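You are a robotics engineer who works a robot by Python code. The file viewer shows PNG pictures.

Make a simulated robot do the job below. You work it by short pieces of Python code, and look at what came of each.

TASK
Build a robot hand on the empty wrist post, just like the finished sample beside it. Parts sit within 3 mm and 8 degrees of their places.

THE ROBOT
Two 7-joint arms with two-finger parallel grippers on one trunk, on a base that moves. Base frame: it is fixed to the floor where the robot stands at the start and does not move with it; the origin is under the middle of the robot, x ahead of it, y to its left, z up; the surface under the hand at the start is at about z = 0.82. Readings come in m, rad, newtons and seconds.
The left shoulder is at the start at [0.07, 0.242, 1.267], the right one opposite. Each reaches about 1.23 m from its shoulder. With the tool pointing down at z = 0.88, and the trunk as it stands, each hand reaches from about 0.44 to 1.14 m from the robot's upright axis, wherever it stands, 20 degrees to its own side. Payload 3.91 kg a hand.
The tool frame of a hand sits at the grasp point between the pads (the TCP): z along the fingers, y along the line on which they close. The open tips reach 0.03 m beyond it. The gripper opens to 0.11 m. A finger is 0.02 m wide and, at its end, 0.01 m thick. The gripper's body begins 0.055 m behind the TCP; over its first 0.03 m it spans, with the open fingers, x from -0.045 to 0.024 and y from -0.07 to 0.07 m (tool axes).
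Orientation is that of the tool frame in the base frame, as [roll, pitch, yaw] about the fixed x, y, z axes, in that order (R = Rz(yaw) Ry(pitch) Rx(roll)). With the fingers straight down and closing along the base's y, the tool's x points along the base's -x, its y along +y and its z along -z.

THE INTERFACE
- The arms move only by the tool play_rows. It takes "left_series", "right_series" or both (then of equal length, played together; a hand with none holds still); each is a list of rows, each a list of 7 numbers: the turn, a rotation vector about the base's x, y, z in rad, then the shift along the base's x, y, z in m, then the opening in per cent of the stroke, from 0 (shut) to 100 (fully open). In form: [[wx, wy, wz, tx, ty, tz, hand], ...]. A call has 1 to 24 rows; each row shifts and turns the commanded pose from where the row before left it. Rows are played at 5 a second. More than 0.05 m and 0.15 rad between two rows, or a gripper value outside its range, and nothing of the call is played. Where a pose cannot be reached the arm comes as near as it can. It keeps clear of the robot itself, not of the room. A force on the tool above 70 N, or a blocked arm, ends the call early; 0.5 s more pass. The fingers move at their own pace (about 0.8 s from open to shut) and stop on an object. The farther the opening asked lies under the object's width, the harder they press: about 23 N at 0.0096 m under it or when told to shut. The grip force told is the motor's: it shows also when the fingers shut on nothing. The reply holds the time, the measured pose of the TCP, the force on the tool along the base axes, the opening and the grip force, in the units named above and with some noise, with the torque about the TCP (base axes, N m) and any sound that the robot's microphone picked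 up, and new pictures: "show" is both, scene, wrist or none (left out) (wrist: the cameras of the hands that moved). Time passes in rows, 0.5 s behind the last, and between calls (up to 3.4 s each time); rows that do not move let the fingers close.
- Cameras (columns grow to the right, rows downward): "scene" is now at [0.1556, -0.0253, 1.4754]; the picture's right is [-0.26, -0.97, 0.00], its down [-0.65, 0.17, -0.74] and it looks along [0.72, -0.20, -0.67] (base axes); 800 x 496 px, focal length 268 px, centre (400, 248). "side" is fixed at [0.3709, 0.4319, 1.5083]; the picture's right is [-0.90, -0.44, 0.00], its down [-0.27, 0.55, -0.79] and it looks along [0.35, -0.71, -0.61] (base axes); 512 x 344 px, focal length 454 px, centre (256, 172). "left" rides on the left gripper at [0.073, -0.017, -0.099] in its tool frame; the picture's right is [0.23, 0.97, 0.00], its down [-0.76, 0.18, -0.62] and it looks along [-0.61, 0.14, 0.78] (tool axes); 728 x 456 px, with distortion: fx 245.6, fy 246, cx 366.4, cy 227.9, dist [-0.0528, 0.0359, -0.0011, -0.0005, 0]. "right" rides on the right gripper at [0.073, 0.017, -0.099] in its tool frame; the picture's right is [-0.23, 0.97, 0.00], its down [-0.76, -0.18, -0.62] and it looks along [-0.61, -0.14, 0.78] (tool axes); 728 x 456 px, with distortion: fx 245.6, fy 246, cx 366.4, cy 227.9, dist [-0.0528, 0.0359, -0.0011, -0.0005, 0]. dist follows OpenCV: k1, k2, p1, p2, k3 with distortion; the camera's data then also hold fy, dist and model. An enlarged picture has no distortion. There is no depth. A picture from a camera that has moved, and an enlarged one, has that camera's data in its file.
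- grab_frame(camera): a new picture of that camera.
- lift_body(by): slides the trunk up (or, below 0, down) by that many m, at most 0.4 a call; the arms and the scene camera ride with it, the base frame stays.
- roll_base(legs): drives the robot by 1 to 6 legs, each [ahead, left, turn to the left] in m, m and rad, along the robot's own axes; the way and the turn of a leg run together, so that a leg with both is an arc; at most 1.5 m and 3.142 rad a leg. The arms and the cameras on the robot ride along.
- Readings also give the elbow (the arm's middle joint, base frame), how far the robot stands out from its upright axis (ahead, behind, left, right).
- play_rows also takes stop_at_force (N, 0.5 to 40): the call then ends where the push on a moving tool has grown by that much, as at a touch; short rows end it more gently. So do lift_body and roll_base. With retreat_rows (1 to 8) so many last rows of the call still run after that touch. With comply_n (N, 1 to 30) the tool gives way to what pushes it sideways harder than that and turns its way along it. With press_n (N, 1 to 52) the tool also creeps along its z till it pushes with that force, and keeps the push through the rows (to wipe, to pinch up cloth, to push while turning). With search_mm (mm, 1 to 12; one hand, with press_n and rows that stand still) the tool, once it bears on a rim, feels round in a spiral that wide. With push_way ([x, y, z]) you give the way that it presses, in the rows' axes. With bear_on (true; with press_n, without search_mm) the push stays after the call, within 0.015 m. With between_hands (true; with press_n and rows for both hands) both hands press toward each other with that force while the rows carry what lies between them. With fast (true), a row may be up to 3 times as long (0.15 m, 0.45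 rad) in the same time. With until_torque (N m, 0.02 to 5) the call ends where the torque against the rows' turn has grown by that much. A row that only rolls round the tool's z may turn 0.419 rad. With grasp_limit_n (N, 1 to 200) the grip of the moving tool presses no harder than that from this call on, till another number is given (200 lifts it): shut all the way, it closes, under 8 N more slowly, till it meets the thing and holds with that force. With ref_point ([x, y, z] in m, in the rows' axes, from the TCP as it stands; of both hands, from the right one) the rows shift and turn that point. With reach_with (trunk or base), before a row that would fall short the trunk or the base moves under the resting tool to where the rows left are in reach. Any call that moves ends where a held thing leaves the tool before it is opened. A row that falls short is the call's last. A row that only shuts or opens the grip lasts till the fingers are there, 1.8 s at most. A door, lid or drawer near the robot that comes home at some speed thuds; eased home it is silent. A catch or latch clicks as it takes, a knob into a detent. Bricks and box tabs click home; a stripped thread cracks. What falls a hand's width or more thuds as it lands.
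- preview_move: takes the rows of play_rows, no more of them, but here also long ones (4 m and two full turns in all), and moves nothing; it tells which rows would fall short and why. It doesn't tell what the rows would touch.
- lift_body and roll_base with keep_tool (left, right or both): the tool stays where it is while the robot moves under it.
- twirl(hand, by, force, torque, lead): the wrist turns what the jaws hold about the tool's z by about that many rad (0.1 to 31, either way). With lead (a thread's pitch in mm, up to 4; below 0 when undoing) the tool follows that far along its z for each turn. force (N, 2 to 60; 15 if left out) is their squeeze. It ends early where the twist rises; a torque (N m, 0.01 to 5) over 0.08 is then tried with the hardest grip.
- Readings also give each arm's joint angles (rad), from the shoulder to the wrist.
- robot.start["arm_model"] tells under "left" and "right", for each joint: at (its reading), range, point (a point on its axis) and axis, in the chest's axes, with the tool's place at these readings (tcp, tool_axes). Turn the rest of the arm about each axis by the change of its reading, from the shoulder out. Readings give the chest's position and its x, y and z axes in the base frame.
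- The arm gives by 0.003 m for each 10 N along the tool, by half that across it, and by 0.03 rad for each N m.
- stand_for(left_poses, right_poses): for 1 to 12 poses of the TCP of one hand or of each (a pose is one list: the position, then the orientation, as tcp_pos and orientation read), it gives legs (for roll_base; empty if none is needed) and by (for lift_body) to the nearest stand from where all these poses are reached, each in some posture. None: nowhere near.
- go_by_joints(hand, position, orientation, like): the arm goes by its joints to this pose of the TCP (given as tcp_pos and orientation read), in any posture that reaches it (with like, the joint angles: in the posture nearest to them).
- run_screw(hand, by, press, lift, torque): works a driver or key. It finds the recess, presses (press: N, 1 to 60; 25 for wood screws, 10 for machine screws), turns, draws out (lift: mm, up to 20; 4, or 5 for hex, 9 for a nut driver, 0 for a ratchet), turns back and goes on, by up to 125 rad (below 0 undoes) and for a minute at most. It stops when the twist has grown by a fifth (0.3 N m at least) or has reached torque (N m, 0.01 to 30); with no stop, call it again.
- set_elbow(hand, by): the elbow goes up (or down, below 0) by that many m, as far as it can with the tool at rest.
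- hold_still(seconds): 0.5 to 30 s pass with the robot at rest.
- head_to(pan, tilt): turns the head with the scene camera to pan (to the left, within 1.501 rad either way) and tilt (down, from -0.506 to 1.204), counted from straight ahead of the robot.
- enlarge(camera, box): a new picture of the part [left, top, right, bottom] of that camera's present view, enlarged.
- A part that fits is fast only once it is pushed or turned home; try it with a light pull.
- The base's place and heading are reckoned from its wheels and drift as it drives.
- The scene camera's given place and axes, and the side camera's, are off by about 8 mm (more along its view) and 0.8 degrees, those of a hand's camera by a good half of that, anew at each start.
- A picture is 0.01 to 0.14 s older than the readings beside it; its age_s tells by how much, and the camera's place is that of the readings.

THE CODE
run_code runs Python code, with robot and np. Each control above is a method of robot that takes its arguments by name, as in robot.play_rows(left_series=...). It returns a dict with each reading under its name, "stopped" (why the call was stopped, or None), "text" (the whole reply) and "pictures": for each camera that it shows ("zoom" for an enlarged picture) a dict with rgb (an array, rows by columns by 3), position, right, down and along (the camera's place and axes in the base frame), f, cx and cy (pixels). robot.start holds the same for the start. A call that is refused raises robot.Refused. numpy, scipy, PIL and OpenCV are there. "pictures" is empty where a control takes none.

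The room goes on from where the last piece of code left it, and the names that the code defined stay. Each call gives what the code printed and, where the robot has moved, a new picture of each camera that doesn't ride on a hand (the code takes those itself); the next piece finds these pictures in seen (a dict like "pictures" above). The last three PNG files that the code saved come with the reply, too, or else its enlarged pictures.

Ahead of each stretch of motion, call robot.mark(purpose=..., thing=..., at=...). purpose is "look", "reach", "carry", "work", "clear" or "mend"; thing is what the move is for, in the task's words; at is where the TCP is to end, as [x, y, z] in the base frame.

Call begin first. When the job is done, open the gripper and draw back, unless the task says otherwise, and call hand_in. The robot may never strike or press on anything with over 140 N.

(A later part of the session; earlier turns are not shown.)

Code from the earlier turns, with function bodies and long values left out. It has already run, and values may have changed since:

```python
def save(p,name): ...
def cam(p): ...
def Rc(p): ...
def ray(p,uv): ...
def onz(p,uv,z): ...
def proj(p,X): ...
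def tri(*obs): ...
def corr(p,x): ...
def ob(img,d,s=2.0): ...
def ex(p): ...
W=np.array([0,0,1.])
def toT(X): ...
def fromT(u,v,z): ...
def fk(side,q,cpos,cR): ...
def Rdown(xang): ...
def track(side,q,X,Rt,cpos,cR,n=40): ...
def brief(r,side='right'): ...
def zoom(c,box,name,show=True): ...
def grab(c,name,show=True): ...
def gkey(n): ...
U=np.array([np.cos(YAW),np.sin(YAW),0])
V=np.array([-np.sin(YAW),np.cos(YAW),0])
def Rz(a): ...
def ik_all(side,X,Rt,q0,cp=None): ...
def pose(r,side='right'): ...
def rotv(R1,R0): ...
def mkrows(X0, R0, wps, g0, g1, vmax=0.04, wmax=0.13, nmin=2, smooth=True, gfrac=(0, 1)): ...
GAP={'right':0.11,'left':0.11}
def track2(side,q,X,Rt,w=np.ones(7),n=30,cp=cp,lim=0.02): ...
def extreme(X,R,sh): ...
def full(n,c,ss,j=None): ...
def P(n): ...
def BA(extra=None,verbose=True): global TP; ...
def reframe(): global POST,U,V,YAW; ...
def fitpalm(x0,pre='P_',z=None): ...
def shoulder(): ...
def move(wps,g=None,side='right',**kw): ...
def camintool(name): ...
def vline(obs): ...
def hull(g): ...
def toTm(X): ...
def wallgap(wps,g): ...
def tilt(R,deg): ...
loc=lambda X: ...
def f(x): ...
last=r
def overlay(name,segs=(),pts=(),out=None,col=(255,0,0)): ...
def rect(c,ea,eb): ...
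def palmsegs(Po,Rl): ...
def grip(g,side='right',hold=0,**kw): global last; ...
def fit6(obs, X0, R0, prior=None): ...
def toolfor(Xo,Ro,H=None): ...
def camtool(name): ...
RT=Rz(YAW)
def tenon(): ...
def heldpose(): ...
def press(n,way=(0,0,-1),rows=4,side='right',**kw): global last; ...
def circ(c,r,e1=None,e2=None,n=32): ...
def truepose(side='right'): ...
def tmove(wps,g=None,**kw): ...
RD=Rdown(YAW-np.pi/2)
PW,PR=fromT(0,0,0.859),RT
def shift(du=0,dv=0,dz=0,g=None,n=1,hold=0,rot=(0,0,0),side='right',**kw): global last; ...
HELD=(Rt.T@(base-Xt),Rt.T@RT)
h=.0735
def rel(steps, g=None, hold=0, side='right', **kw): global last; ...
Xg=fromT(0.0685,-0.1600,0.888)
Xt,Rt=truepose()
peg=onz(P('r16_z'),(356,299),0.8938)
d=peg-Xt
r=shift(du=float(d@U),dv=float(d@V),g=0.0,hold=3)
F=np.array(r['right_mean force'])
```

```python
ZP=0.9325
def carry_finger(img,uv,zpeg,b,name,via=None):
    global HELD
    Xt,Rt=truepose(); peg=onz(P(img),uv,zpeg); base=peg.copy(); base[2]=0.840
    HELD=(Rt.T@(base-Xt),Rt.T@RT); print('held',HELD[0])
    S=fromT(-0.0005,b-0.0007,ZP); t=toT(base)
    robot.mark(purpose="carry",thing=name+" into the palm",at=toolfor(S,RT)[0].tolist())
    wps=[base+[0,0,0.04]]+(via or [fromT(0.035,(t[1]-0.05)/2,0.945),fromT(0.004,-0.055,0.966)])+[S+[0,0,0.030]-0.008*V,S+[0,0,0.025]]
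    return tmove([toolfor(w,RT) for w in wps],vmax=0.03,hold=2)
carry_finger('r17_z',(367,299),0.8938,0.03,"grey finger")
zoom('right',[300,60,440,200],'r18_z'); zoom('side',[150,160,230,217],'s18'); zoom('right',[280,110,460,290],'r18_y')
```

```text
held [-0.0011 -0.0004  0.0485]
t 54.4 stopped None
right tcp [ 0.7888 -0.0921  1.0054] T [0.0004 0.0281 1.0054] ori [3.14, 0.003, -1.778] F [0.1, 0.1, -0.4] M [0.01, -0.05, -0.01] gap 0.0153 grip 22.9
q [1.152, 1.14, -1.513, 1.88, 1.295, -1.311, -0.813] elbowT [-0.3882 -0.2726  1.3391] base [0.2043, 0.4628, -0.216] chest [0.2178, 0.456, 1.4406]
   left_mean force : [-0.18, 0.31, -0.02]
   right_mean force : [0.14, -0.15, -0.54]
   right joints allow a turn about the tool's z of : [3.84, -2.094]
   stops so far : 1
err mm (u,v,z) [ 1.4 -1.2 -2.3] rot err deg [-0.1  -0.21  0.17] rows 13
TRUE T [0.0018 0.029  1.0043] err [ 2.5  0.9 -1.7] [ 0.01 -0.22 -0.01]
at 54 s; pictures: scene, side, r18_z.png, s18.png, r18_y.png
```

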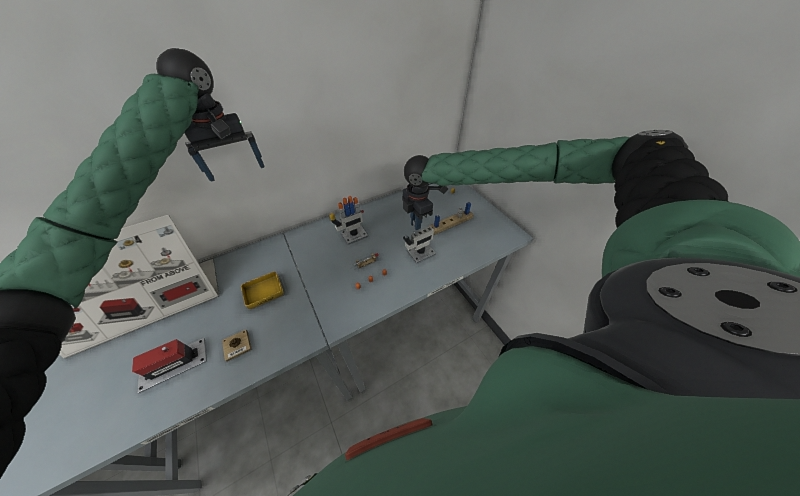

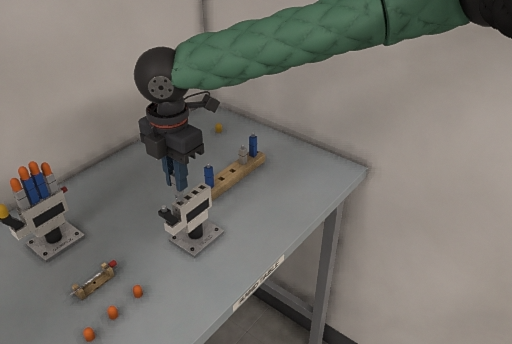

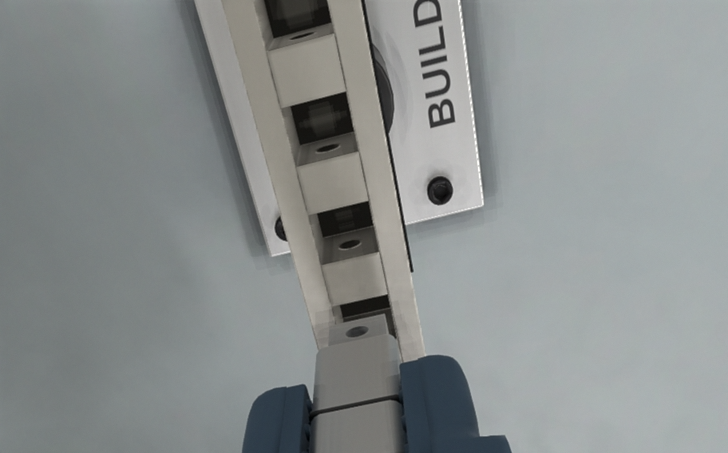

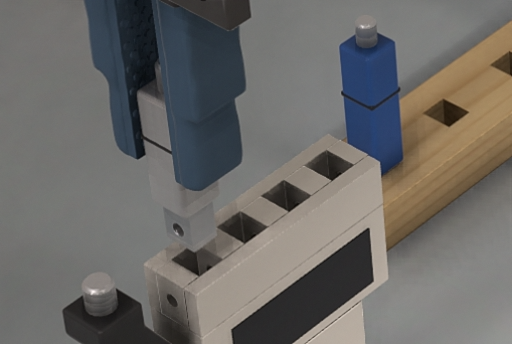

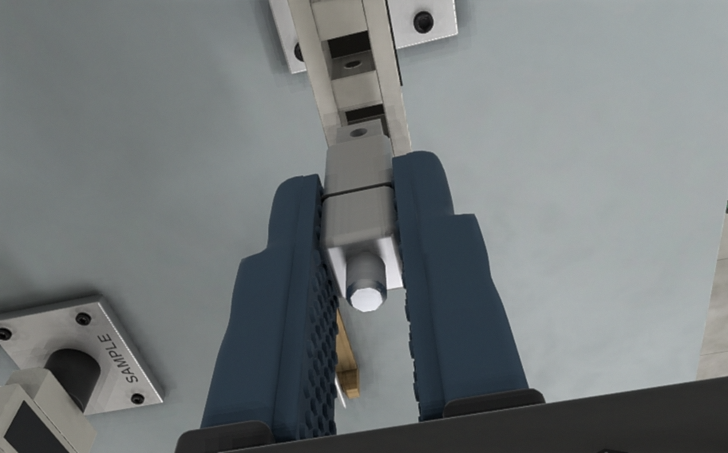

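```python
def sc(b,sa_,sb): return (sa_*.00625,b+sb*.00525,.0735)
o=[('r18_z',sc(-.03,1,1),(268,50),2),('r18_z',sc(-.03,-1,1),(335,35),2),('r18_z',sc(-.01,1,-1),(281,108),2),('r18_z',sc(-.01,-1,-1),(346,92),2),('r18_z',sc(-.01,1,1),(296,168),2),('r18_z',sc(-.01,-1,1),(359,152),2),
('r18_z',sc(.01,1,-1),(307,216),2),('r18_z',sc(.01,-1,-1),(368,202),2),('r18_z',sc(.01,1,1),(320,265),2),('r18_z',sc(.01,-1,1),(379,251),2),('r18_z',sc(.03,1,-1),(330,306),2),('r18_z',sc(.03,-1,-1),(387,293),2),
('r18_z',(-.026,.036,-.030),(440,190),2),('r18_z',(-.040,.045,-.0325),(483,207),3)]
Pl,Rl_=fit6(o,PW,PR,prior=[.003,.003,.001,.003,.003,.01]); S=Pl+Rl_@np.array([0,.03,.0735]); print('socket',toT(S))
Xt,Rt=truepose(); Pw=Xt+Rt@HELD[0]; print('shoulder',toT(Pw),'tool',toT(Xt))
for L in(0.015,0.016,0.017):
    a,b=[toT(onz(P('r18_z'),uv,Pw[2]-L)) for uv in[(329,326),(385,314)]]; print(L,(a+b)/2,np.linalg.norm(a-b))
print('hole',toT(onz(P('r18_z'),(357,332),Pw[2]-0.009)))
def onv(p,uv,v):
    o,d=ray(p,uv); return o+d*(v-toT(o)[1])/(d@V)
def onu(p,uv,u):
    o,d=ray(p,uv); return o+d*(u-toT(o)[0])/(d@U)
print('side: tenon hole',toT(onv(P('s18'),(178,230),toT(Pw)[1]+0.005)),'palm hole',toT(onv(P('s18'),(172,301),0.042)))
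for uv in[(165,237),(194,251),(216,238)]: print(toT(onz(P('s18'),uv,Pw[2]-0.016)))
for uv in[(171,260),(199,275),(222,261)]: print(toT(onz(P('s18'),uv,ZP)))
```

```text
fit d mm [ 0.7  -0.72 -0.27] deg [-0.08  0.03 -0.21] sd [0.22 0.26 0.7 ] [0.15 0.15 0.28] res [-0.3  0.6 -0.4 -0.8  0.4  0.2 -0.  -0.   0.1 -0.7 -0.6 -0.3  0.7 -0.4 -0.1 -0.4  0.4 -0.1 -0.5  0.4  0.6  0.3 -0.2  0.7 -0.3  0.7  0.4  0.1  0.2
 -0.2 -0.3 -0.4  0.2 -0.4]
socket [0.001  0.0295 0.9322]
shoulder [0.0021 0.0302 0.9558] tool [0.0018 0.029  1.0043]
0.015 [0.0016 0.0249 0.9408] 0.012186443338592423
0.016 [0.0017 0.0254 0.9398] 0.012263344204191402
0.017 [0.0018 0.0258 0.9388] 0.012340245069790376
hole [0.0017 0.0249 0.9468]
side: tenon hole [0.0009 0.0352 0.948 ] palm hole [0.0002 0.042  0.9235]
[0.0093 0.034  0.9398]
[-0.0027  0.033   0.9398]
[-0.0036  0.0243  0.9398]
[0.0065 0.0352 0.9325]
[-0.0056  0.0346  0.9325]
[-0.0065  0.0255  0.9325]
at 54 s; pictures: none, as the robot has not moved
```

```python
r=rel([(-0.0007,-0.0008,-0.003)]+[(0,0,-0.0046)]*5,stop_at_force=6)
Xt,Rt=truepose(); print('shoulder',toT(Xt+Rt@HELD[0]))
zoom('right',[280,110,460,290],'r19_y'); zoom('side',[150,160,230,217],'s19')
```

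```text
t 56.1 stopped None
right tcp [ 0.7889 -0.0919  0.9825] T [0.0004 0.0283 0.9825] ori [3.138, 0.005, -1.782] F [-2.0, 0.6, 2.0] M [0.05, 0.09, 0.02] gap 0.0153 grip 23.3
q [1.124, 1.124, -1.52, 1.852, 1.276, -1.285, -0.819] elbowT [-0.3805 -0.2671  1.3316] base [0.2043, 0.4628, -0.216] chest [0.2174, 0.4565, 1.4407]
   right joints allow a turn about the tool's z of : [3.84, -2.094]
   stops so far : 1
moved mm [  0.1   0.2 -22.9] F uvz [-2.1  0.2  2. ]
shoulder [0.0013 0.03   0.9307]
at 56 s; pictures: scene, side, r19_y.png, s19.png
```

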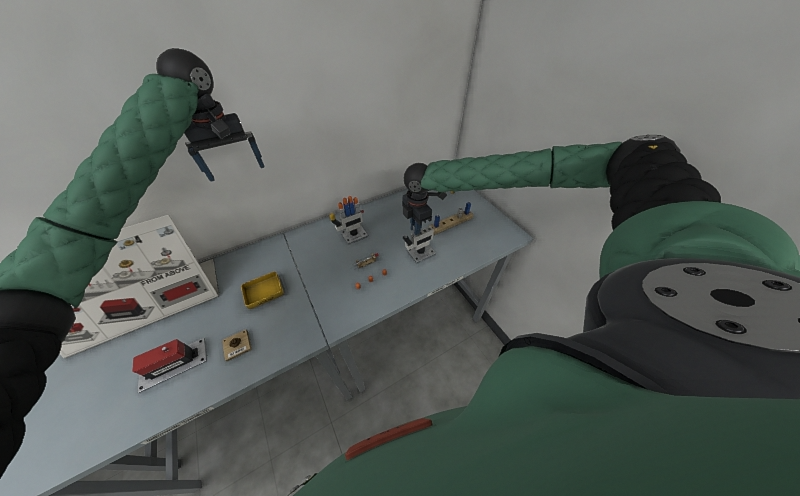

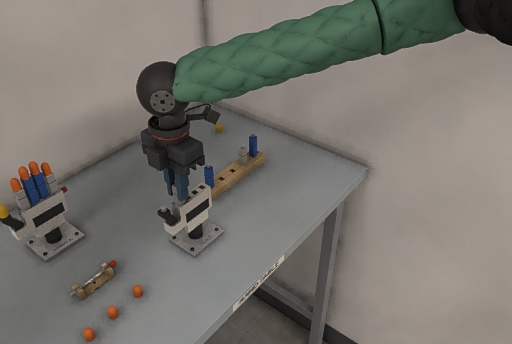

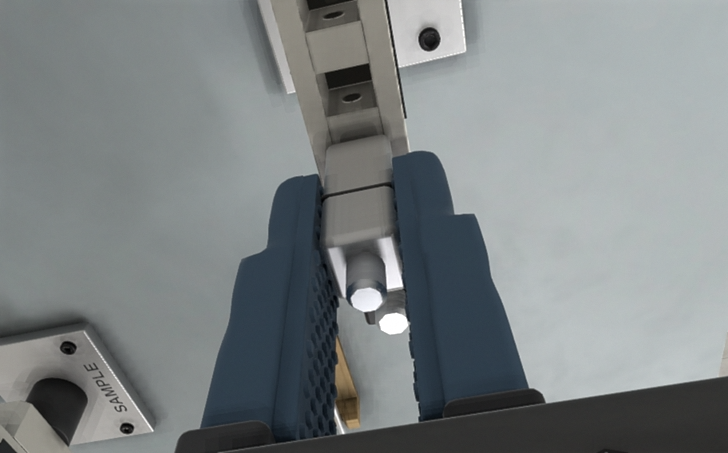

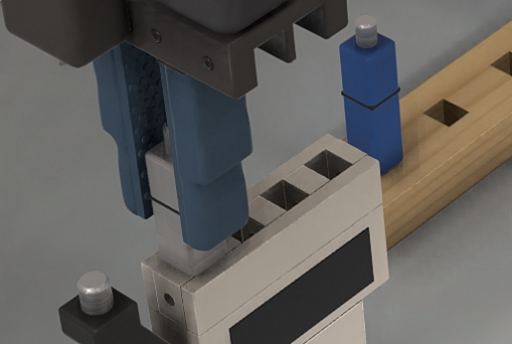

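```python
def fetch(name,prev,v,z,img):
    robot.mark(purpose="clear",thing=prev,at=(pose(last)[0]+0.02*W-0.035*V).tolist())
    grip(0.033)
    Xt,Rt=truepose(); Xg=fromT(0.0695,v,z)
    robot.mark(purpose="reach",thing=name,at=Xg.tolist())
    tmove([(Xt+0.012*W-0.005*V,RD),(Xt+0.015*W-0.04*V,RD),(Xg+[0,0,0.065]+0.012*V-0.005*U,RD),(Xg+[0,0,0.04],RD),(Xg,RD)],g=0.033,vmax=0.033,hold=2)
    zoom('right',[280,110,460,290],img)
fetch("blue finger","grey finger",-0.120,0.900,'r20_z')
zoom('side',[150,160,230,217],'s20')
```

```text
t 56.7 stopped None
right tcp [ 0.7888 -0.0905  0.9812] T [0.0001 0.0297 0.9812] ori [3.141, 0.0, -1.781] F [-0.6, -0.6, 0.8] M [0.0, -0.03, -0.06] gap 0.0335 grip 0.1
q [1.122, 1.126, -1.52, 1.855, 1.272, -1.281, -0.815] elbowT [-0.3855 -0.2677  1.3286] base [0.2043, 0.4628, -0.216] chest [0.2181, 0.456, 1.4406]
   left_mean force : [0.16, 0.17, 0.04]
   right_mean force : [-0.63, 0.05, 0.82]
   right joints allow a turn about the tool's z of : [3.84, -2.094]
   stops so far : 1
t 59.0 stopped None
right tcp [ 0.8223 -0.251   0.9014] T [ 0.0659 -0.1205  0.9014] ori [3.141, 0.0, -1.781] F [0.3, -0.3, -0.3] M [-0.04, 0.01, 0.0] gap 0.0335 grip 0.1
q [1.073, 1.093, -1.531, 1.468, 1.368, -1.14, -1.169] elbowT [-0.3781 -0.2553  1.3163] base [0.2043, 0.4628, -0.216] chest [0.2192, 0.4566, 1.4461]
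   left_mean force : [0.17, 0.01, -0.03]
   right_mean force : [-0.18, -0.07, -0.41]
   right joints allow a turn about the tool's z of : [4.189, -1.745]
   stops so far : 1
err mm (u,v,z) [-2.3 -1.5 -2. ] rot err deg [ 0.15  0.07 -0.17] rows 11
TRUE T [ 0.0685 -0.1207  0.9008] err [-1.  -0.7  0.8] [ 0.11  0.04 -0.14]
at 59 s; pictures: scene, side, r20_z.png, s20.png
```

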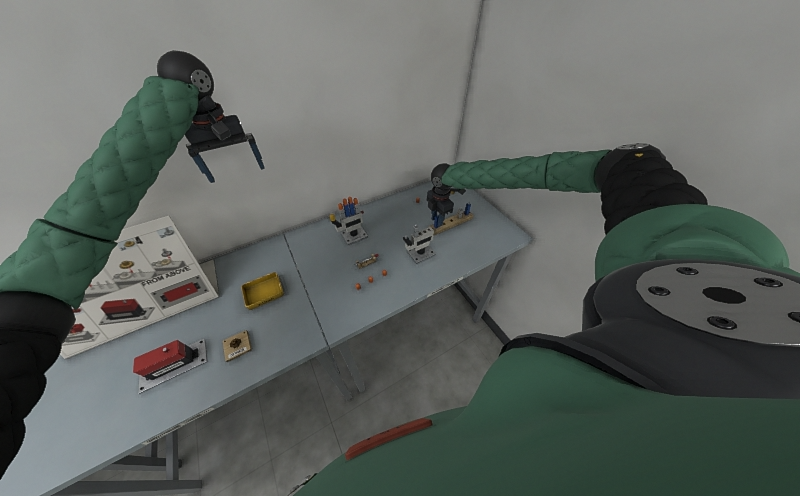

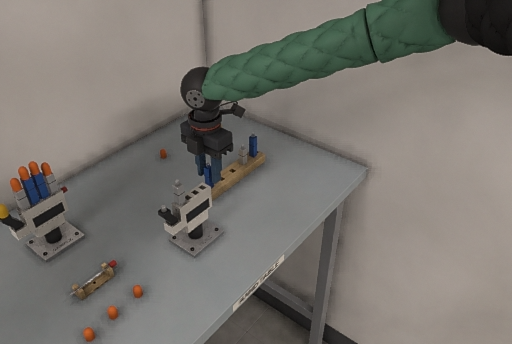

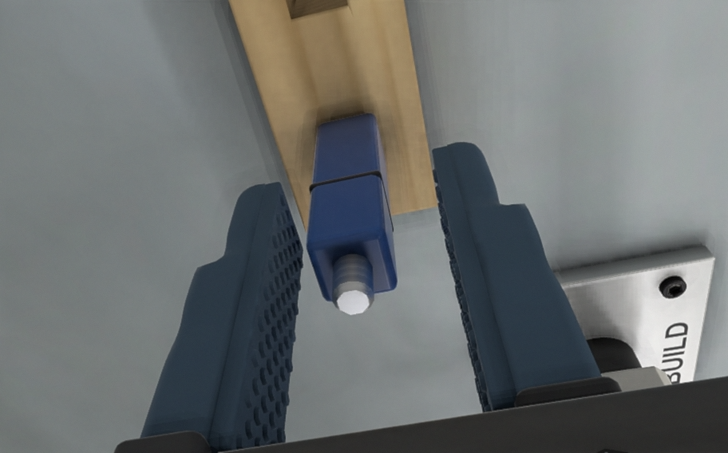

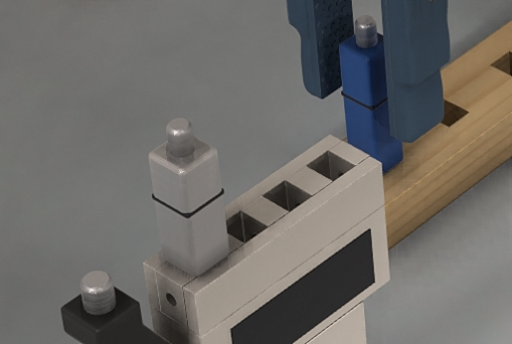

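```python
def close_on(img,uv,z,out,k=0.6):
    Xt,Rt=truepose(); peg=onz(P(img),uv,z); d=peg-Xt; print(toT(peg),toT(Xt),d@U,d@V)
    r=shift(du=k*float(d@U),dv=k*float(d@V),g=0.0,hold=3)
    F=np.array(r['right_mean force']); print('F uvz',F@U,F@V,F[2]); zoom('right',[280,110,460,290],out)
close_on('r20_z',(352,302),0.908,'r21_z')
```

```text
[ 0.0712 -0.1209  0.908 ] [ 0.0685 -0.1207  0.9008] 0.0027141215827552476 -0.00021311479687369104
t 59.9 stopped None
right tcp [ 0.8248 -0.2519  0.9012] T [ 0.0686 -0.1209  0.9012] ori [3.139, 0.002, -1.781] F [1.1, 0.5, 0.4] M [-0.04, -0.03, -0.01] gap 0.0154 grip 23.0
q [1.073, 1.089, -1.529, 1.461, 1.372, -1.141, -1.173] elbowT [-0.3756 -0.2589  1.3134] base [0.2043, 0.4628, -0.216] chest [0.2192, 0.4565, 1.4461]
   left_mean force : [0.24, 0.15, 0.25]
   right_mean force : [-0.05, 0.05, -0.17]
   right joints allow a turn about the tool's z of : [4.189, -1.745]
   stops so far : 1
moved mm [ 2.6 -0.4 -0.2]
F uvz -0.05923680315164475 0.03861348407452105 -0.17
at 60 s; pictures: scene, side, r21_z.png
```

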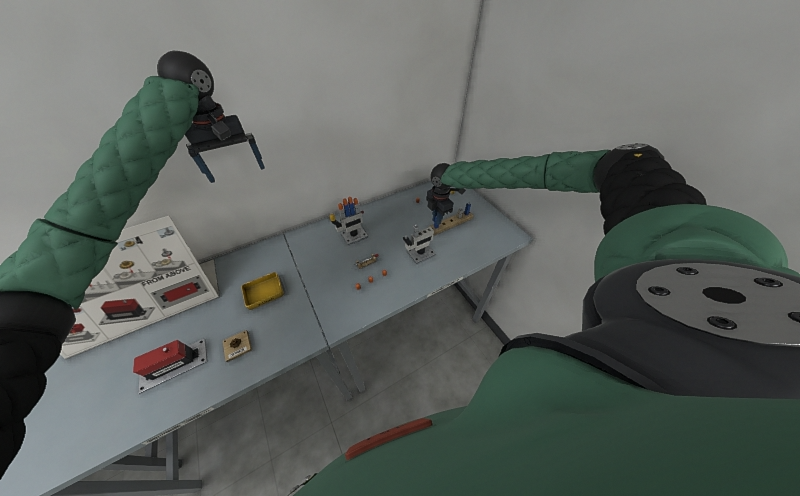

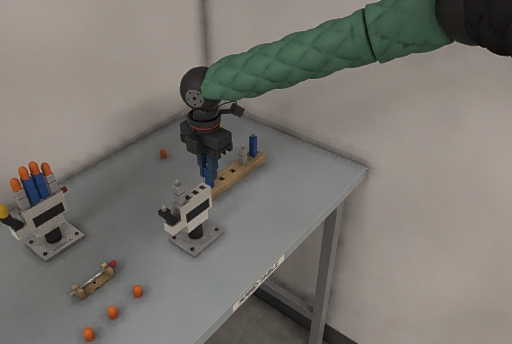

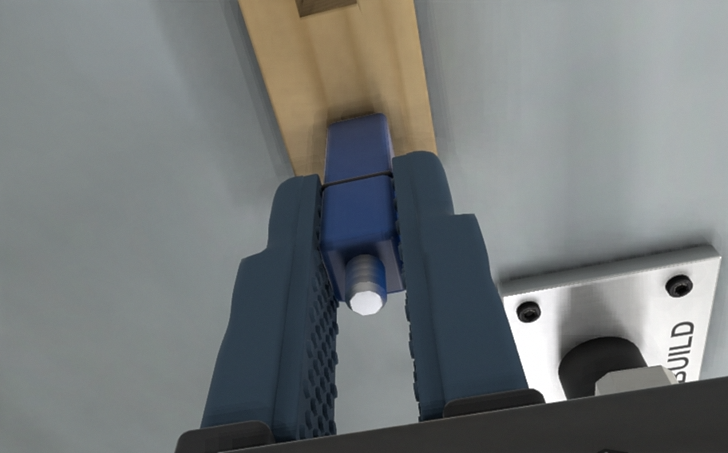

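```python
carry_finger('r21_z',(367,302),0.908,0.0095,"blue finger",via=[fromT(0.045,-0.098,0.94),fromT(0.004,-0.055,0.966)])
zoom('right',[300,50,440,190],'r22_z'); zoom('side',[155,160,235,217],'s22')
Xt,Rt=truepose(); Pw=Xt+Rt@HELD[0]; print('shoulder',toT(Pw))
```

```text
held [ 0.0005 -0.0001  0.0599]
t 62.3 stopped None
right tcp [ 0.7854 -0.1104  1.0206] T [0.0008 0.0095 1.0206] ori [3.141, 0.002, -1.781] F [-0.4, 0.3, -1.0] M [-0.03, -0.01, -0.02] gap 0.0154 grip 23.2
q [1.159, 1.168, -1.503, 1.873, 1.312, -1.316, -0.848] elbowT [-0.3968 -0.2753  1.3499] base [0.2043, 0.4628, -0.216] chest [0.218, 0.4555, 1.4462]
   left_mean force : [0.34, -0.4, -0.27]
   right_mean force : [-0.13, 0.05, -0.57]
   right joints allow a turn about the tool's z of : [3.84, -2.094]
   stops so far : 1
err mm (u,v,z) [1.9 0.5 1.9] rot err deg [-0.02 -0.11 -0.  ] rows 11
TRUE T [0.0012 0.0087 1.0193] err [ 1.5 -0.5  1.9] [-0.   -0.11  0.06]
shoulder [0.0011 0.0083 0.9594]
at 62 s; pictures: scene, side, r22_z.png, s22.png
```

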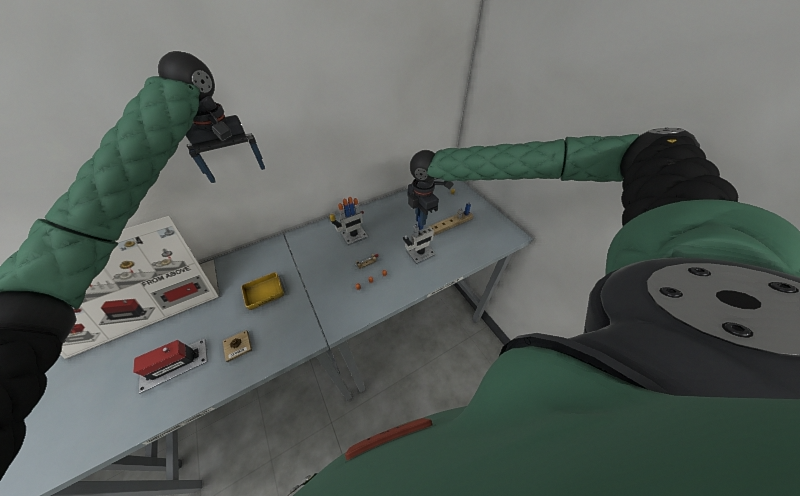

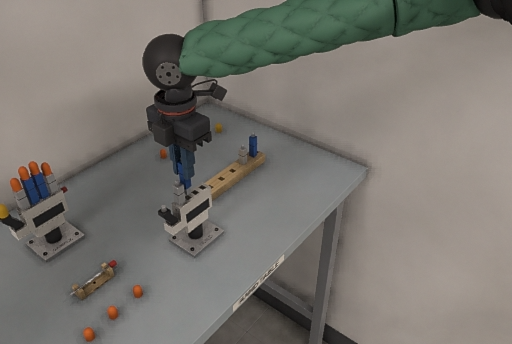

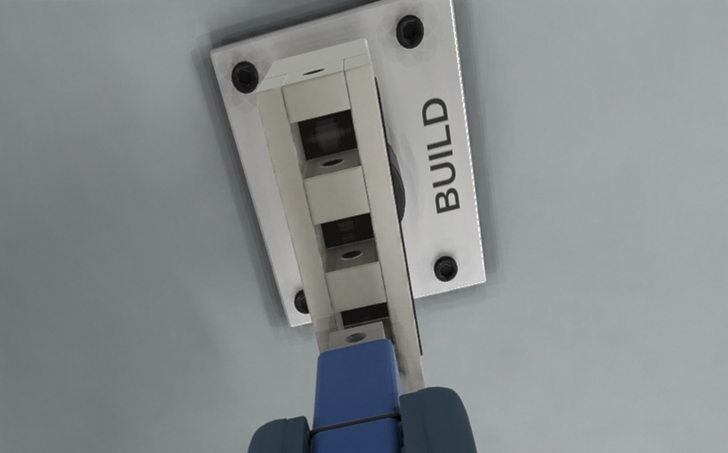

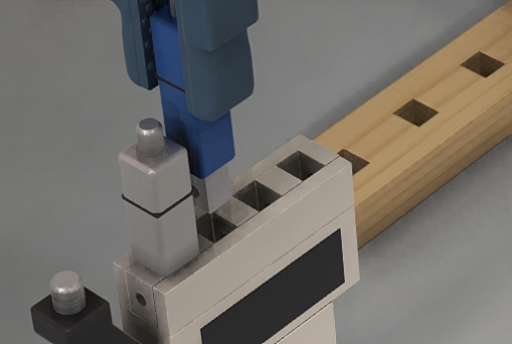

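```python
def offset(img,pp,b,ten,hole):
    o=[(img,k,uv,2) for k,uv in pp]
    Pl,Rl_=fit6(o,PW,PR,prior=[.003,.003,.001,.006,.006,.01]); S=Pl+Rl_@np.array([0,b,.0735]); print('socket',toT(S))
    Xt,Rt=truepose(); Pw=Xt+Rt@HELD[0]; print('shoulder',toT(Pw))
    a,c=[toT(onz(P(img),uv,Pw[2]-0.016)) for uv in ten]; t=(a+c)/2+[0,0.0049,0]; hh=toT(onz(P(img),hole,Pw[2]-0.009))+[0,0.0052,0]; print('tenon',t,np.linalg.norm(a-c),'hole',hh)
    d=toT(S)-(t+hh)/2; d[2]=S[2]-Pw[2]; print('corr mm',d*1000); return d
d=offset('r22_z',[((.012,-.042,h),(258,92)),((-.012,-.042,h),(372,64)),(sc(-.03,1,-1),(290,123)),(sc(-.03,-1,-1),(351,109)),(sc(-.03,1,1),(303,179)),(sc(-.03,-1,1),(362,165)),(sc(-.01,1,-1),(313,225)),(sc(-.01,-1,-1),(370,212)),(sc(-.01,1,1),(325,272)),(sc(-.01,-1,1),(379,260)),(sc(.01,1,-1),(333,313)),(sc(.01,-1,-1),(387,302))],0.01,[(329,334),(383,322)],(356,338))
```

```text
fit d mm [-0.6  -0.76 -0.02] deg [ 0.06 -0.01 -0.81] sd [0.48 0.49 0.76] [0.34 0.34 0.32] res [-1.7  0.5  0.1 -0.4  0.5  0.4 -0.1  0.   0.4 -0.2 -0.4  0.   0.7 -0.1 -0.   0.1  0.1  0.1 -0.   0.2  0.8 -0.3 -0.2 -0.4 -0.2 -0.3 -0.   0.2 -0.
 -1.4]
socket [-0.0003  0.009   0.9325]
shoulder [0.0011 0.0083 0.9594]
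tenon [0.001  0.0092 0.9434] 0.012449950304343056 hole [0.0009 0.0089 0.9504]
corr mm [ -1.2075  -0.0015 -26.9456]
at 62 s; pictures: none, as the robot has not moved
```

```python
r=rel([(-0.0012,0.0002,-0.0045)]+[(0,0,-0.0048)]*5,stop_at_force=6)
Xt,Rt=truepose(); z=toT(Xt+Rt@HELD[0]); print('shoulder',z)
zoom('side',[155,160,235,217],'s23a',False)
if z[2]<0.935:
    robot.mark(purpose="work",thing="press the blue finger and palm home",at=pose(last)[0].tolist())
    press(18,rows=6)
zoom('right',[280,110,460,290],'r23_y'); zoom('side',[155,160,235,217],'s23')
```

```text
t 64.2 stopped stopped in row 6 (right hand): the force on the tool changed by as much as was asked; the commanded pose now lies on the row's line, as far along as the tool got
right tcp [ 0.7847 -0.1097  0.9937] T [0.     0.01   0.9937] ori [3.141, 0.002, -1.781] F [0.7, 0.0, 1.2] M [-0.06, -0.07, -0.01] gap 0.0154 grip 22.8
q [1.126, 1.154, -1.51, 1.854, 1.288, -1.285, -0.848] elbowT [-0.3942 -0.2753  1.3384] base [0.2043, 0.4628, -0.216] chest [0.219, 0.4556, 1.4453]
   right joints allow a turn about the tool's z of : [3.84, -2.094]
   stops so far : 1
   stopped in row 6 (right hand) : the force on the tool changed by as much as was asked; the commanded pose now lies on the row's line, as far along as the tool got
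moved mm [ -0.8   0.5 -26.9] F uvz [0.7 0.1 1.2]
shoulder [-0.0004  0.0098  0.9328]
t 65.6 stopped None
right tcp [ 0.7834 -0.11    0.9932] T [-0.0012  0.0095  0.9932] ori [3.141, 0.0, -1.781] F [-2.1, -0.2, 17.3] M [-0.1, 0.06, 0.0] gap 0.0154 grip 22.7
q [1.124, 1.15, -1.508, 1.848, 1.288, -1.285, -0.852] elbowT [-0.3948 -0.2748  1.3375] base [0.2043, 0.4628, -0.216] chest [0.2172, 0.457, 1.4466]
   left_mean force : [0.12, -0.09, -0.1]
   right_mean force : [-0.39, -1.0, 15.92]
   right joints allow a turn about the tool's z of : [3.84, -2.094]
   stops so far : 1
moved mm [-1.2 -0.6 -0.5]
at 66 s; pictures: scene, side, r23_y.png, s23.png
```

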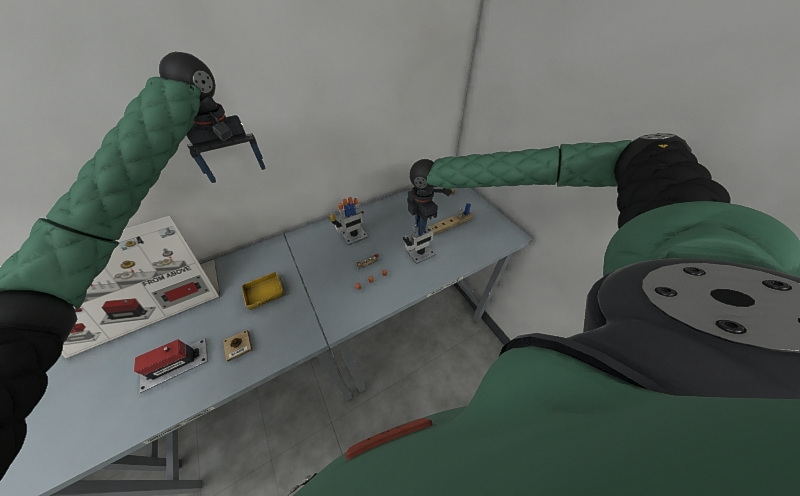

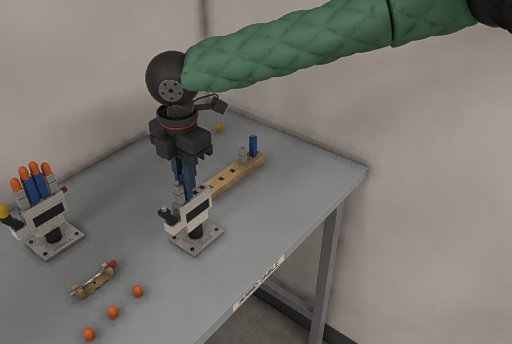

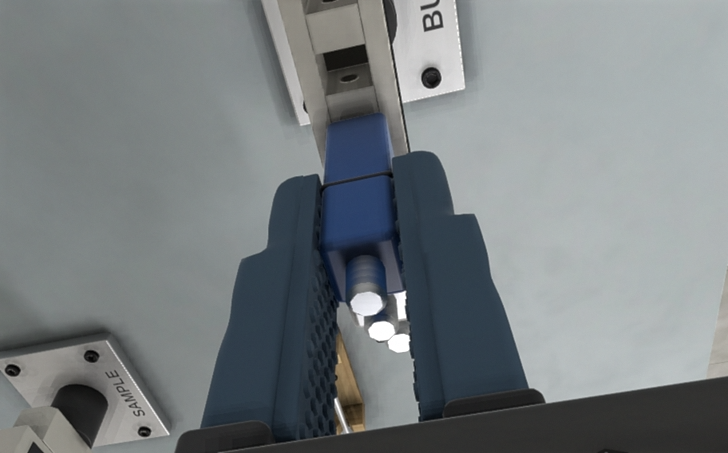

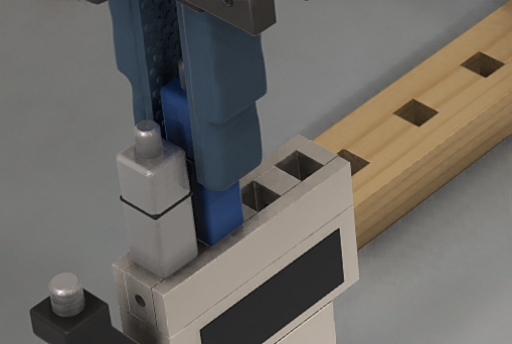

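```python
fetch("blue finger","blue finger",-0.280,0.903,'r24_z')
zoom('side',[155,160,235,217],'s24')
```

```text
t 67.3 stopped None
right tcp [ 0.7829 -0.1098  0.9948] T [-0.0017  0.0096  0.9948] ori [3.139, 0.006, -1.781] F [0.1, -0.1, 0.0] M [0.02, 0.02, 0.0] gap 0.0335 grip 0.1
q [1.122, 1.154, -1.504, 1.852, 1.292, -1.286, -0.85] elbowT [-0.3937 -0.2749  1.3404] base [0.2043, 0.4628, -0.216] chest [0.2173, 0.4568, 1.4463]
   left_mean force : [-0.09, 0.08, -0.17]
   right_mean force : [0.15, -0.04, 0.04]
   right joints allow a turn about the tool's z of : [3.84, -2.094]
   stops so far : 1
t 70.8 stopped None
right tcp [ 0.7936 -0.4085  0.8949] T [ 0.0703 -0.2805  0.8949] ori [-3.138, -0.004, -1.77] F [-0.7, 0.0, 0.3] M [0.04, 0.03, 0.01] gap 0.0335 grip 0.0
q [1.054, 1.126, -1.503, 1.197, 1.494, -1.105, -1.508] elbowT [-0.3937 -0.2656  1.3175] base [0.2043, 0.4628, -0.216] chest [0.2189, 0.4556, 1.4442]
   left_mean force : [-0.11, 0.16, 0.18]
   right_mean force : [0.02, -0.15, -0.07]
   right joints allow a turn about the tool's z of : [4.538, -1.396]
   stops so far : 1
err mm (u,v,z) [  1.3  -1.6 -10. ] rot err deg [-0.4  -0.09  0.55] rows 15
TRUE T [ 0.0708 -0.2809  0.8925] err [  1.3  -0.9 -10.5] [-0.26 -0.11  0.42]
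at 71 s; pictures: scene, side, r24_z.png, s24.png
```

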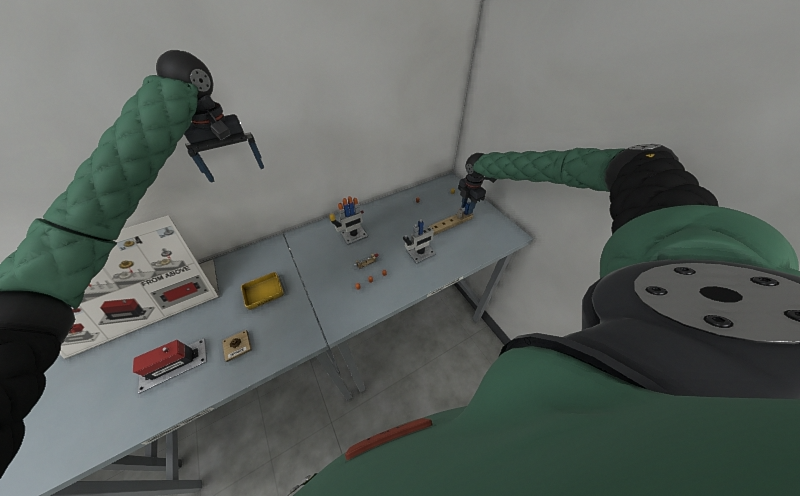

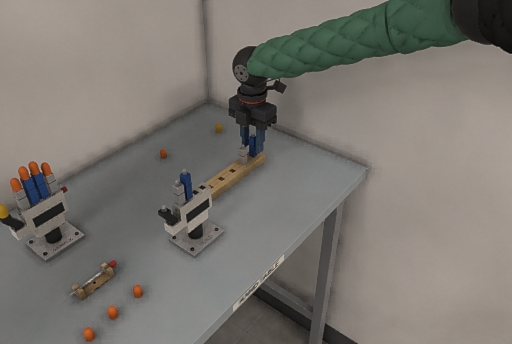

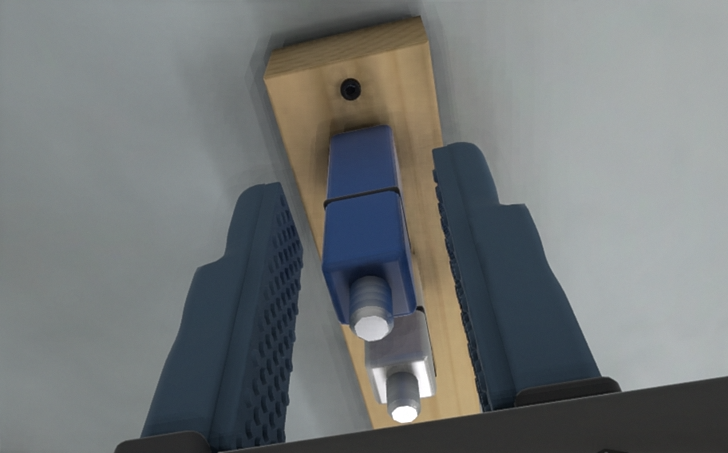

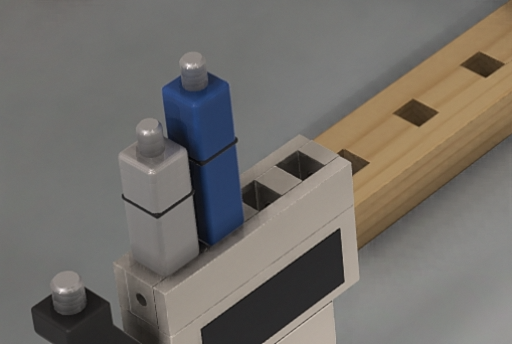

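```python
Xt,Rt=truepose(); peg=onz(P('r24_z'),(372,328),0.908); d=peg-Xt; print(toT(peg),d@U,d@V)
r=shift(du=0.6*float(d@U),g=0.0,hold=3)
F=np.array(r['right_mean force']); print('F uvz',F@U,F@V,F[2]); zoom('right',[280,110,460,290],'r25_z')
```

```text
[ 0.0699 -0.2812  0.908 ] -0.0009422598575795392 -0.00029581858902176625
t 71.9 stopped None
right tcp [ 0.7933 -0.407   0.8943] T [ 0.0697 -0.2791  0.8943] ori [-3.138, -0.004, -1.77] F [-0.4, -0.2, -0.4] M [-0.01, 0.01, 0.01] gap 0.0153 grip 22.6
q [1.054, 1.127, -1.503, 1.201, 1.496, -1.107, -1.506] elbowT [-0.3898 -0.2673  1.3154] base [0.2043, 0.4628, -0.216] chest [0.2189, 0.4555, 1.4442]
   left_mean force : [-0.1, -0.14, -0.15]
   right_mean force : [0.03, -0.17, -0.19]
   right joints allow a turn about the tool's z of : [4.538, -1.396]
   stops so far : 1
moved mm [-0.6  1.4 -0.6]
F uvz 0.06441472859896002 -0.16015849256134476 -0.19
at 72 s; pictures: scene, side, r25_z.png
```

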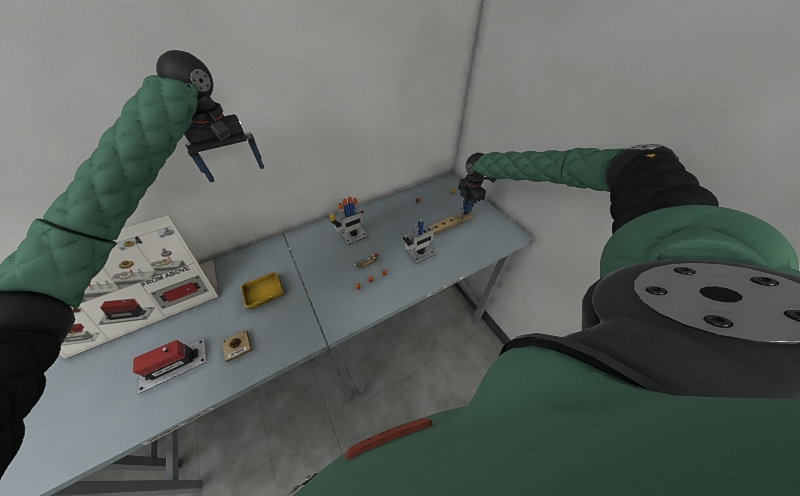

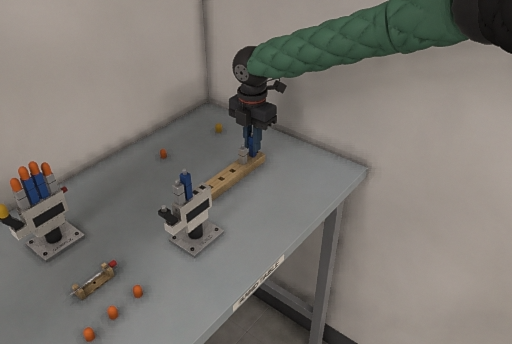

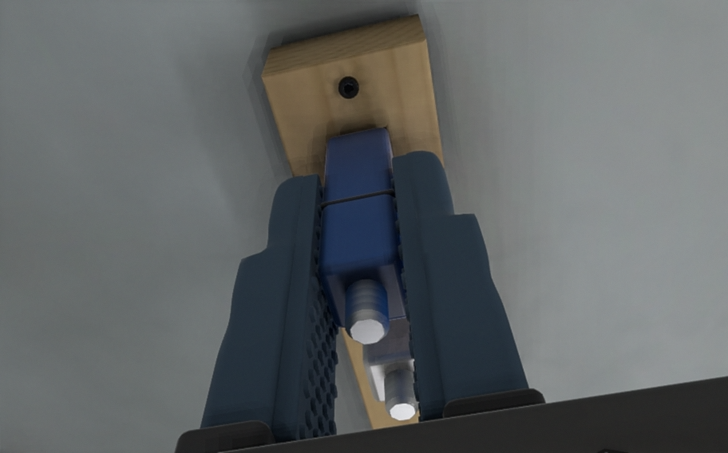

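```python
carry_finger('r25_z',(366,331),0.908,-0.0115,"blue finger",via=[fromT(0.055,-0.268,0.922),fromT(0.004,-0.075,0.966)])
zoom('right',[300,50,440,190],'r26_z'); zoom('side',[155,160,235,217],'s26')
```

```text
held [-0.0008 -0.0003  0.0529]
t 75.1 stopped None
right tcp [ 0.7787 -0.1309  1.0154] T [-0.0015 -0.012   1.0154] ori [-3.138, -0.004, -1.77] F [0.0, 0.5, -0.9] M [-0.01, 0.0, -0.01] gap 0.0153 grip 22.7
q [1.14, 1.19, -1.485, 1.862, 1.307, -1.311, -0.89] elbowT [-0.411  -0.2844  1.3476] base [0.2043, 0.4628, -0.216] chest [0.2185, 0.4559, 1.4424]
   left_mean force : [-0.26, -0.57, -0.29]
   right_mean force : [0.03, 0.15, -0.22]
   right joints allow a turn about the tool's z of : [3.84, -2.094]
   stops so far : 1
err mm (u,v,z) [-1.5  0.2  3.6] rot err deg [ 0.  0. -0.] rows 15
TRUE T [-0.0004 -0.0109  1.0138] err [0.4 1.8 3.4] [-0.01 -0.03 -0.07]
at 75 s; pictures: scene, side, r26_z.png, s26.png
```

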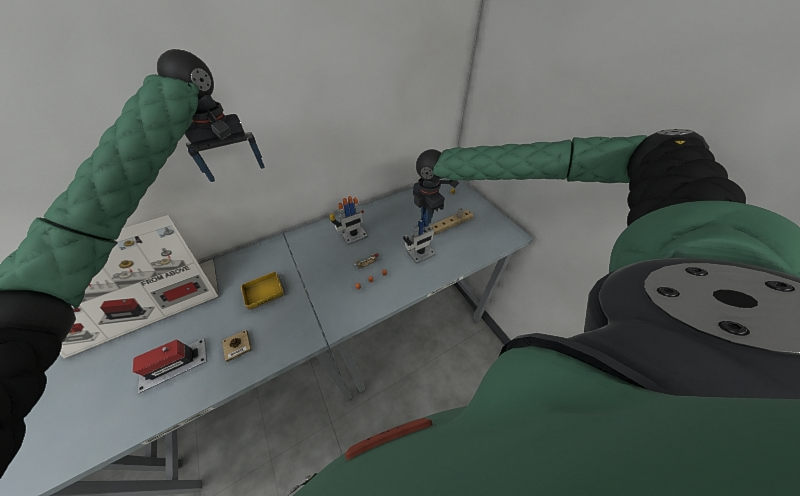

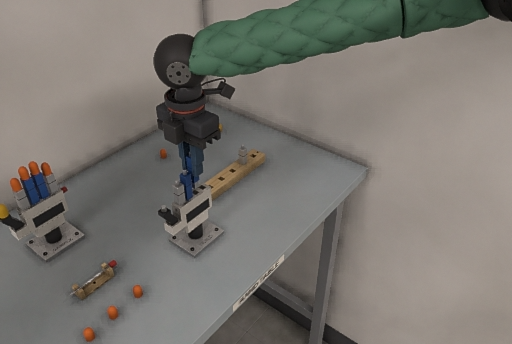

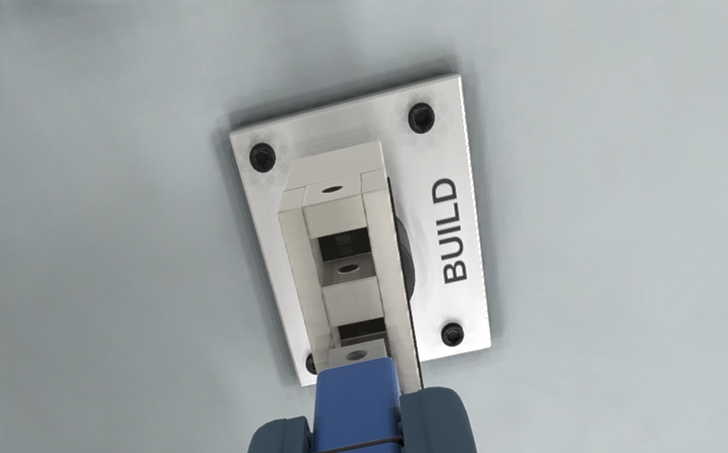

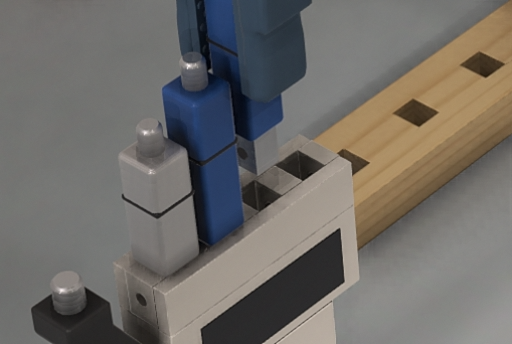

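```python
d=offset('r26_z',[((.012,-.042,h),(279,211)),((-.012,-.042,h),(387,188)),((-.012,-.042,.022),(381,140)),(sc(-.03,1,-1),(310,238)),(sc(-.03,-1,-1),(367,226)),(sc(-.03,1,1),(322,287)),(sc(-.03,-1,1),(376,275)),(sc(-.01,1,-1),(331,327)),(sc(-.01,-1,-1),(383,316))],-0.01,[(330,351),(384,339)],(357,355))
if np.hypot(d[0],d[1])<0.003:
    n=6; dz=(d[2]-0.002)/n
    r=rel([(d[0],d[1],dz)]+[(0,0,dz)]*(n-1),stop_at_force=6)
    Xt,Rt=truepose(); print('shoulder',toT(Xt+Rt@HELD[0]))
    zoom('right',[280,110,460,290],'r27_y'); zoom('side',[155,160,235,217],'s27')
```

```text
fit d mm [-0.31  0.42 -0.43] deg [ 0.11  0.02 -0.46] sd [0.47 0.46 0.88] [0.29 0.3  0.43] res [-1.2  0.6  0.4 -0.7 -0.2 -0.3  0.3  0.4  0.   0.1 -0.1 -0.1  0.1 -0.   0.1  0.   0.5  0.  -0.1  0.1 -0.4  0.3  0.1 -0.8]
socket [-0.0004 -0.0098  0.932 ]
shoulder [-0.     -0.0104  0.9609]
tenon [-0.0002 -0.0099  0.9449] 0.012121840374300172 hole [-0.0003 -0.0103  0.9519]
corr mm [ -0.1774   0.2959 -28.8448]
t 77.1 stopped stopped in row 6 (right hand): the force on the tool changed by as much as was asked; the commanded pose now lies on the row's line, as far along as the tool got
right tcp [ 0.7782 -0.1309  0.9866] T [-0.002  -0.0121  0.9866] ori [-3.138, -0.003, -1.772] F [-0.1, 1.5, 0.3] M [0.12, -0.03, -0.01] gap 0.0153 grip 23.4
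q [1.105, 1.171, -1.501, 1.831, 1.283, -1.265, -0.892] elbowT [-0.4066 -0.2785  1.3417] base [0.2043, 0.4628, -0.216] chest [0.2189, 0.4559, 1.4491]
   right joints allow a turn about the tool's z of : [3.84, -2.094]
   stops so far : 1
   stopped in row 6 (right hand) : the force on the tool changed by as much as was asked; the commanded pose now lies on the row's line, as far along as the tool got
moved mm [ -0.5  -0.1 -28.8] F uvz [-0.4  1.4  0.3]
shoulder [-0.0007 -0.0101  0.9319]
at 77 s; pictures: scene, side, r27_y.png, s27.png
```

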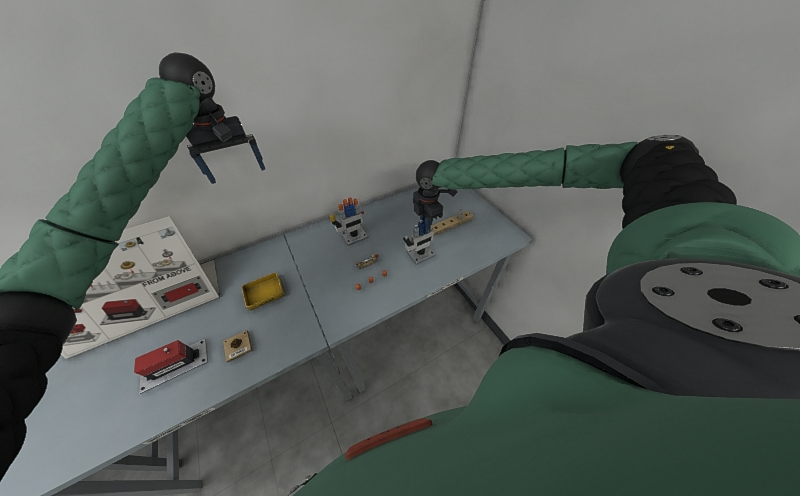

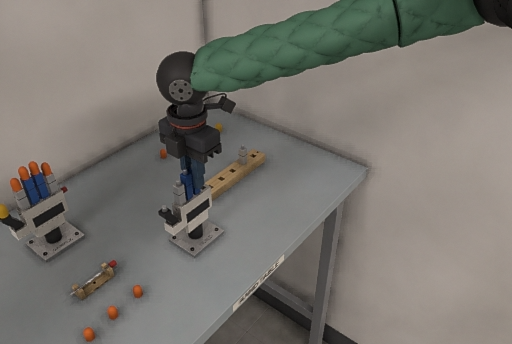

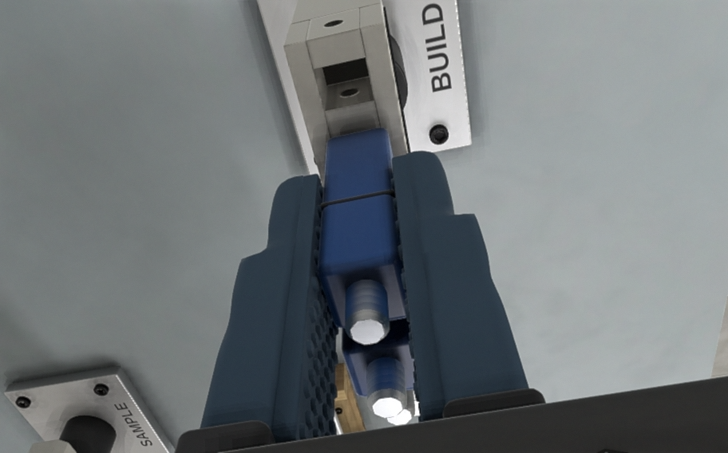

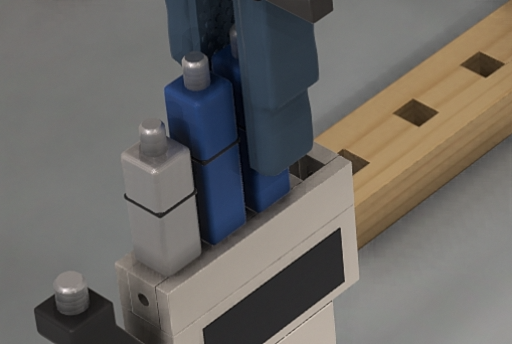

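```python
fetch("grey finger","blue finger",-0.2405,0.889,'r28_z')
zoom('side',[155,160,235,217],'s28')
```

```text
t 78.0 stopped None
right tcp [ 0.7783 -0.1312  0.9868] T [-0.0018 -0.0123  0.9868] ori [-3.14, -0.002, -1.772] F [0.6, 0.4, 0.8] M [0.02, -0.02, -0.02] gap 0.0333 grip 0.0
q [1.105, 1.169, -1.499, 1.829, 1.285, -1.267, -0.894] elbowT [-0.4066 -0.2785  1.3417] base [0.2043, 0.4628, -0.216] chest [0.2187, 0.4557, 1.4491]
   left_mean force : [-0.19, 0.07, 0.08]
   right_mean force : [0.08, 0.67, -0.35]
   right joints allow a turn about the tool's z of : [3.84, -2.094]
   stops so far : 1
t 80.8 stopped None
right tcp [ 0.7964 -0.3699  0.8899] T [ 0.0651 -0.2422  0.8899] ori [-3.133, -0.004, -1.779] F [-0.5, 0.2, 0.9] M [-0.05, -0.02, -0.01] gap 0.0333 grip 0.1
q [1.026, 1.124, -1.482, 1.272, 1.449, -1.101, -1.414] elbowT [-0.3933 -0.2689  1.3116] base [0.2043, 0.4628, -0.216] chest [0.2185, 0.4542, 1.4466]
   left_mean force : [-0.16, -0.03, 0.09]
   right_mean force : [-0.09, 0.03, -0.54]
   right joints allow a turn about the tool's z of : [4.363, -1.571]
   stops so far : 1
err mm (u,v,z) [-3.3 -0.3 -1. ] rot err deg [-0.27 -0.25  0.03] rows 13
TRUE T [ 0.0665 -0.2415  0.8886] err [-3.  -1.  -0.4] [-0.21 -0.38 -0.11]
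at 81 s; pictures: scene, side, r28_z.png, s28.png
```

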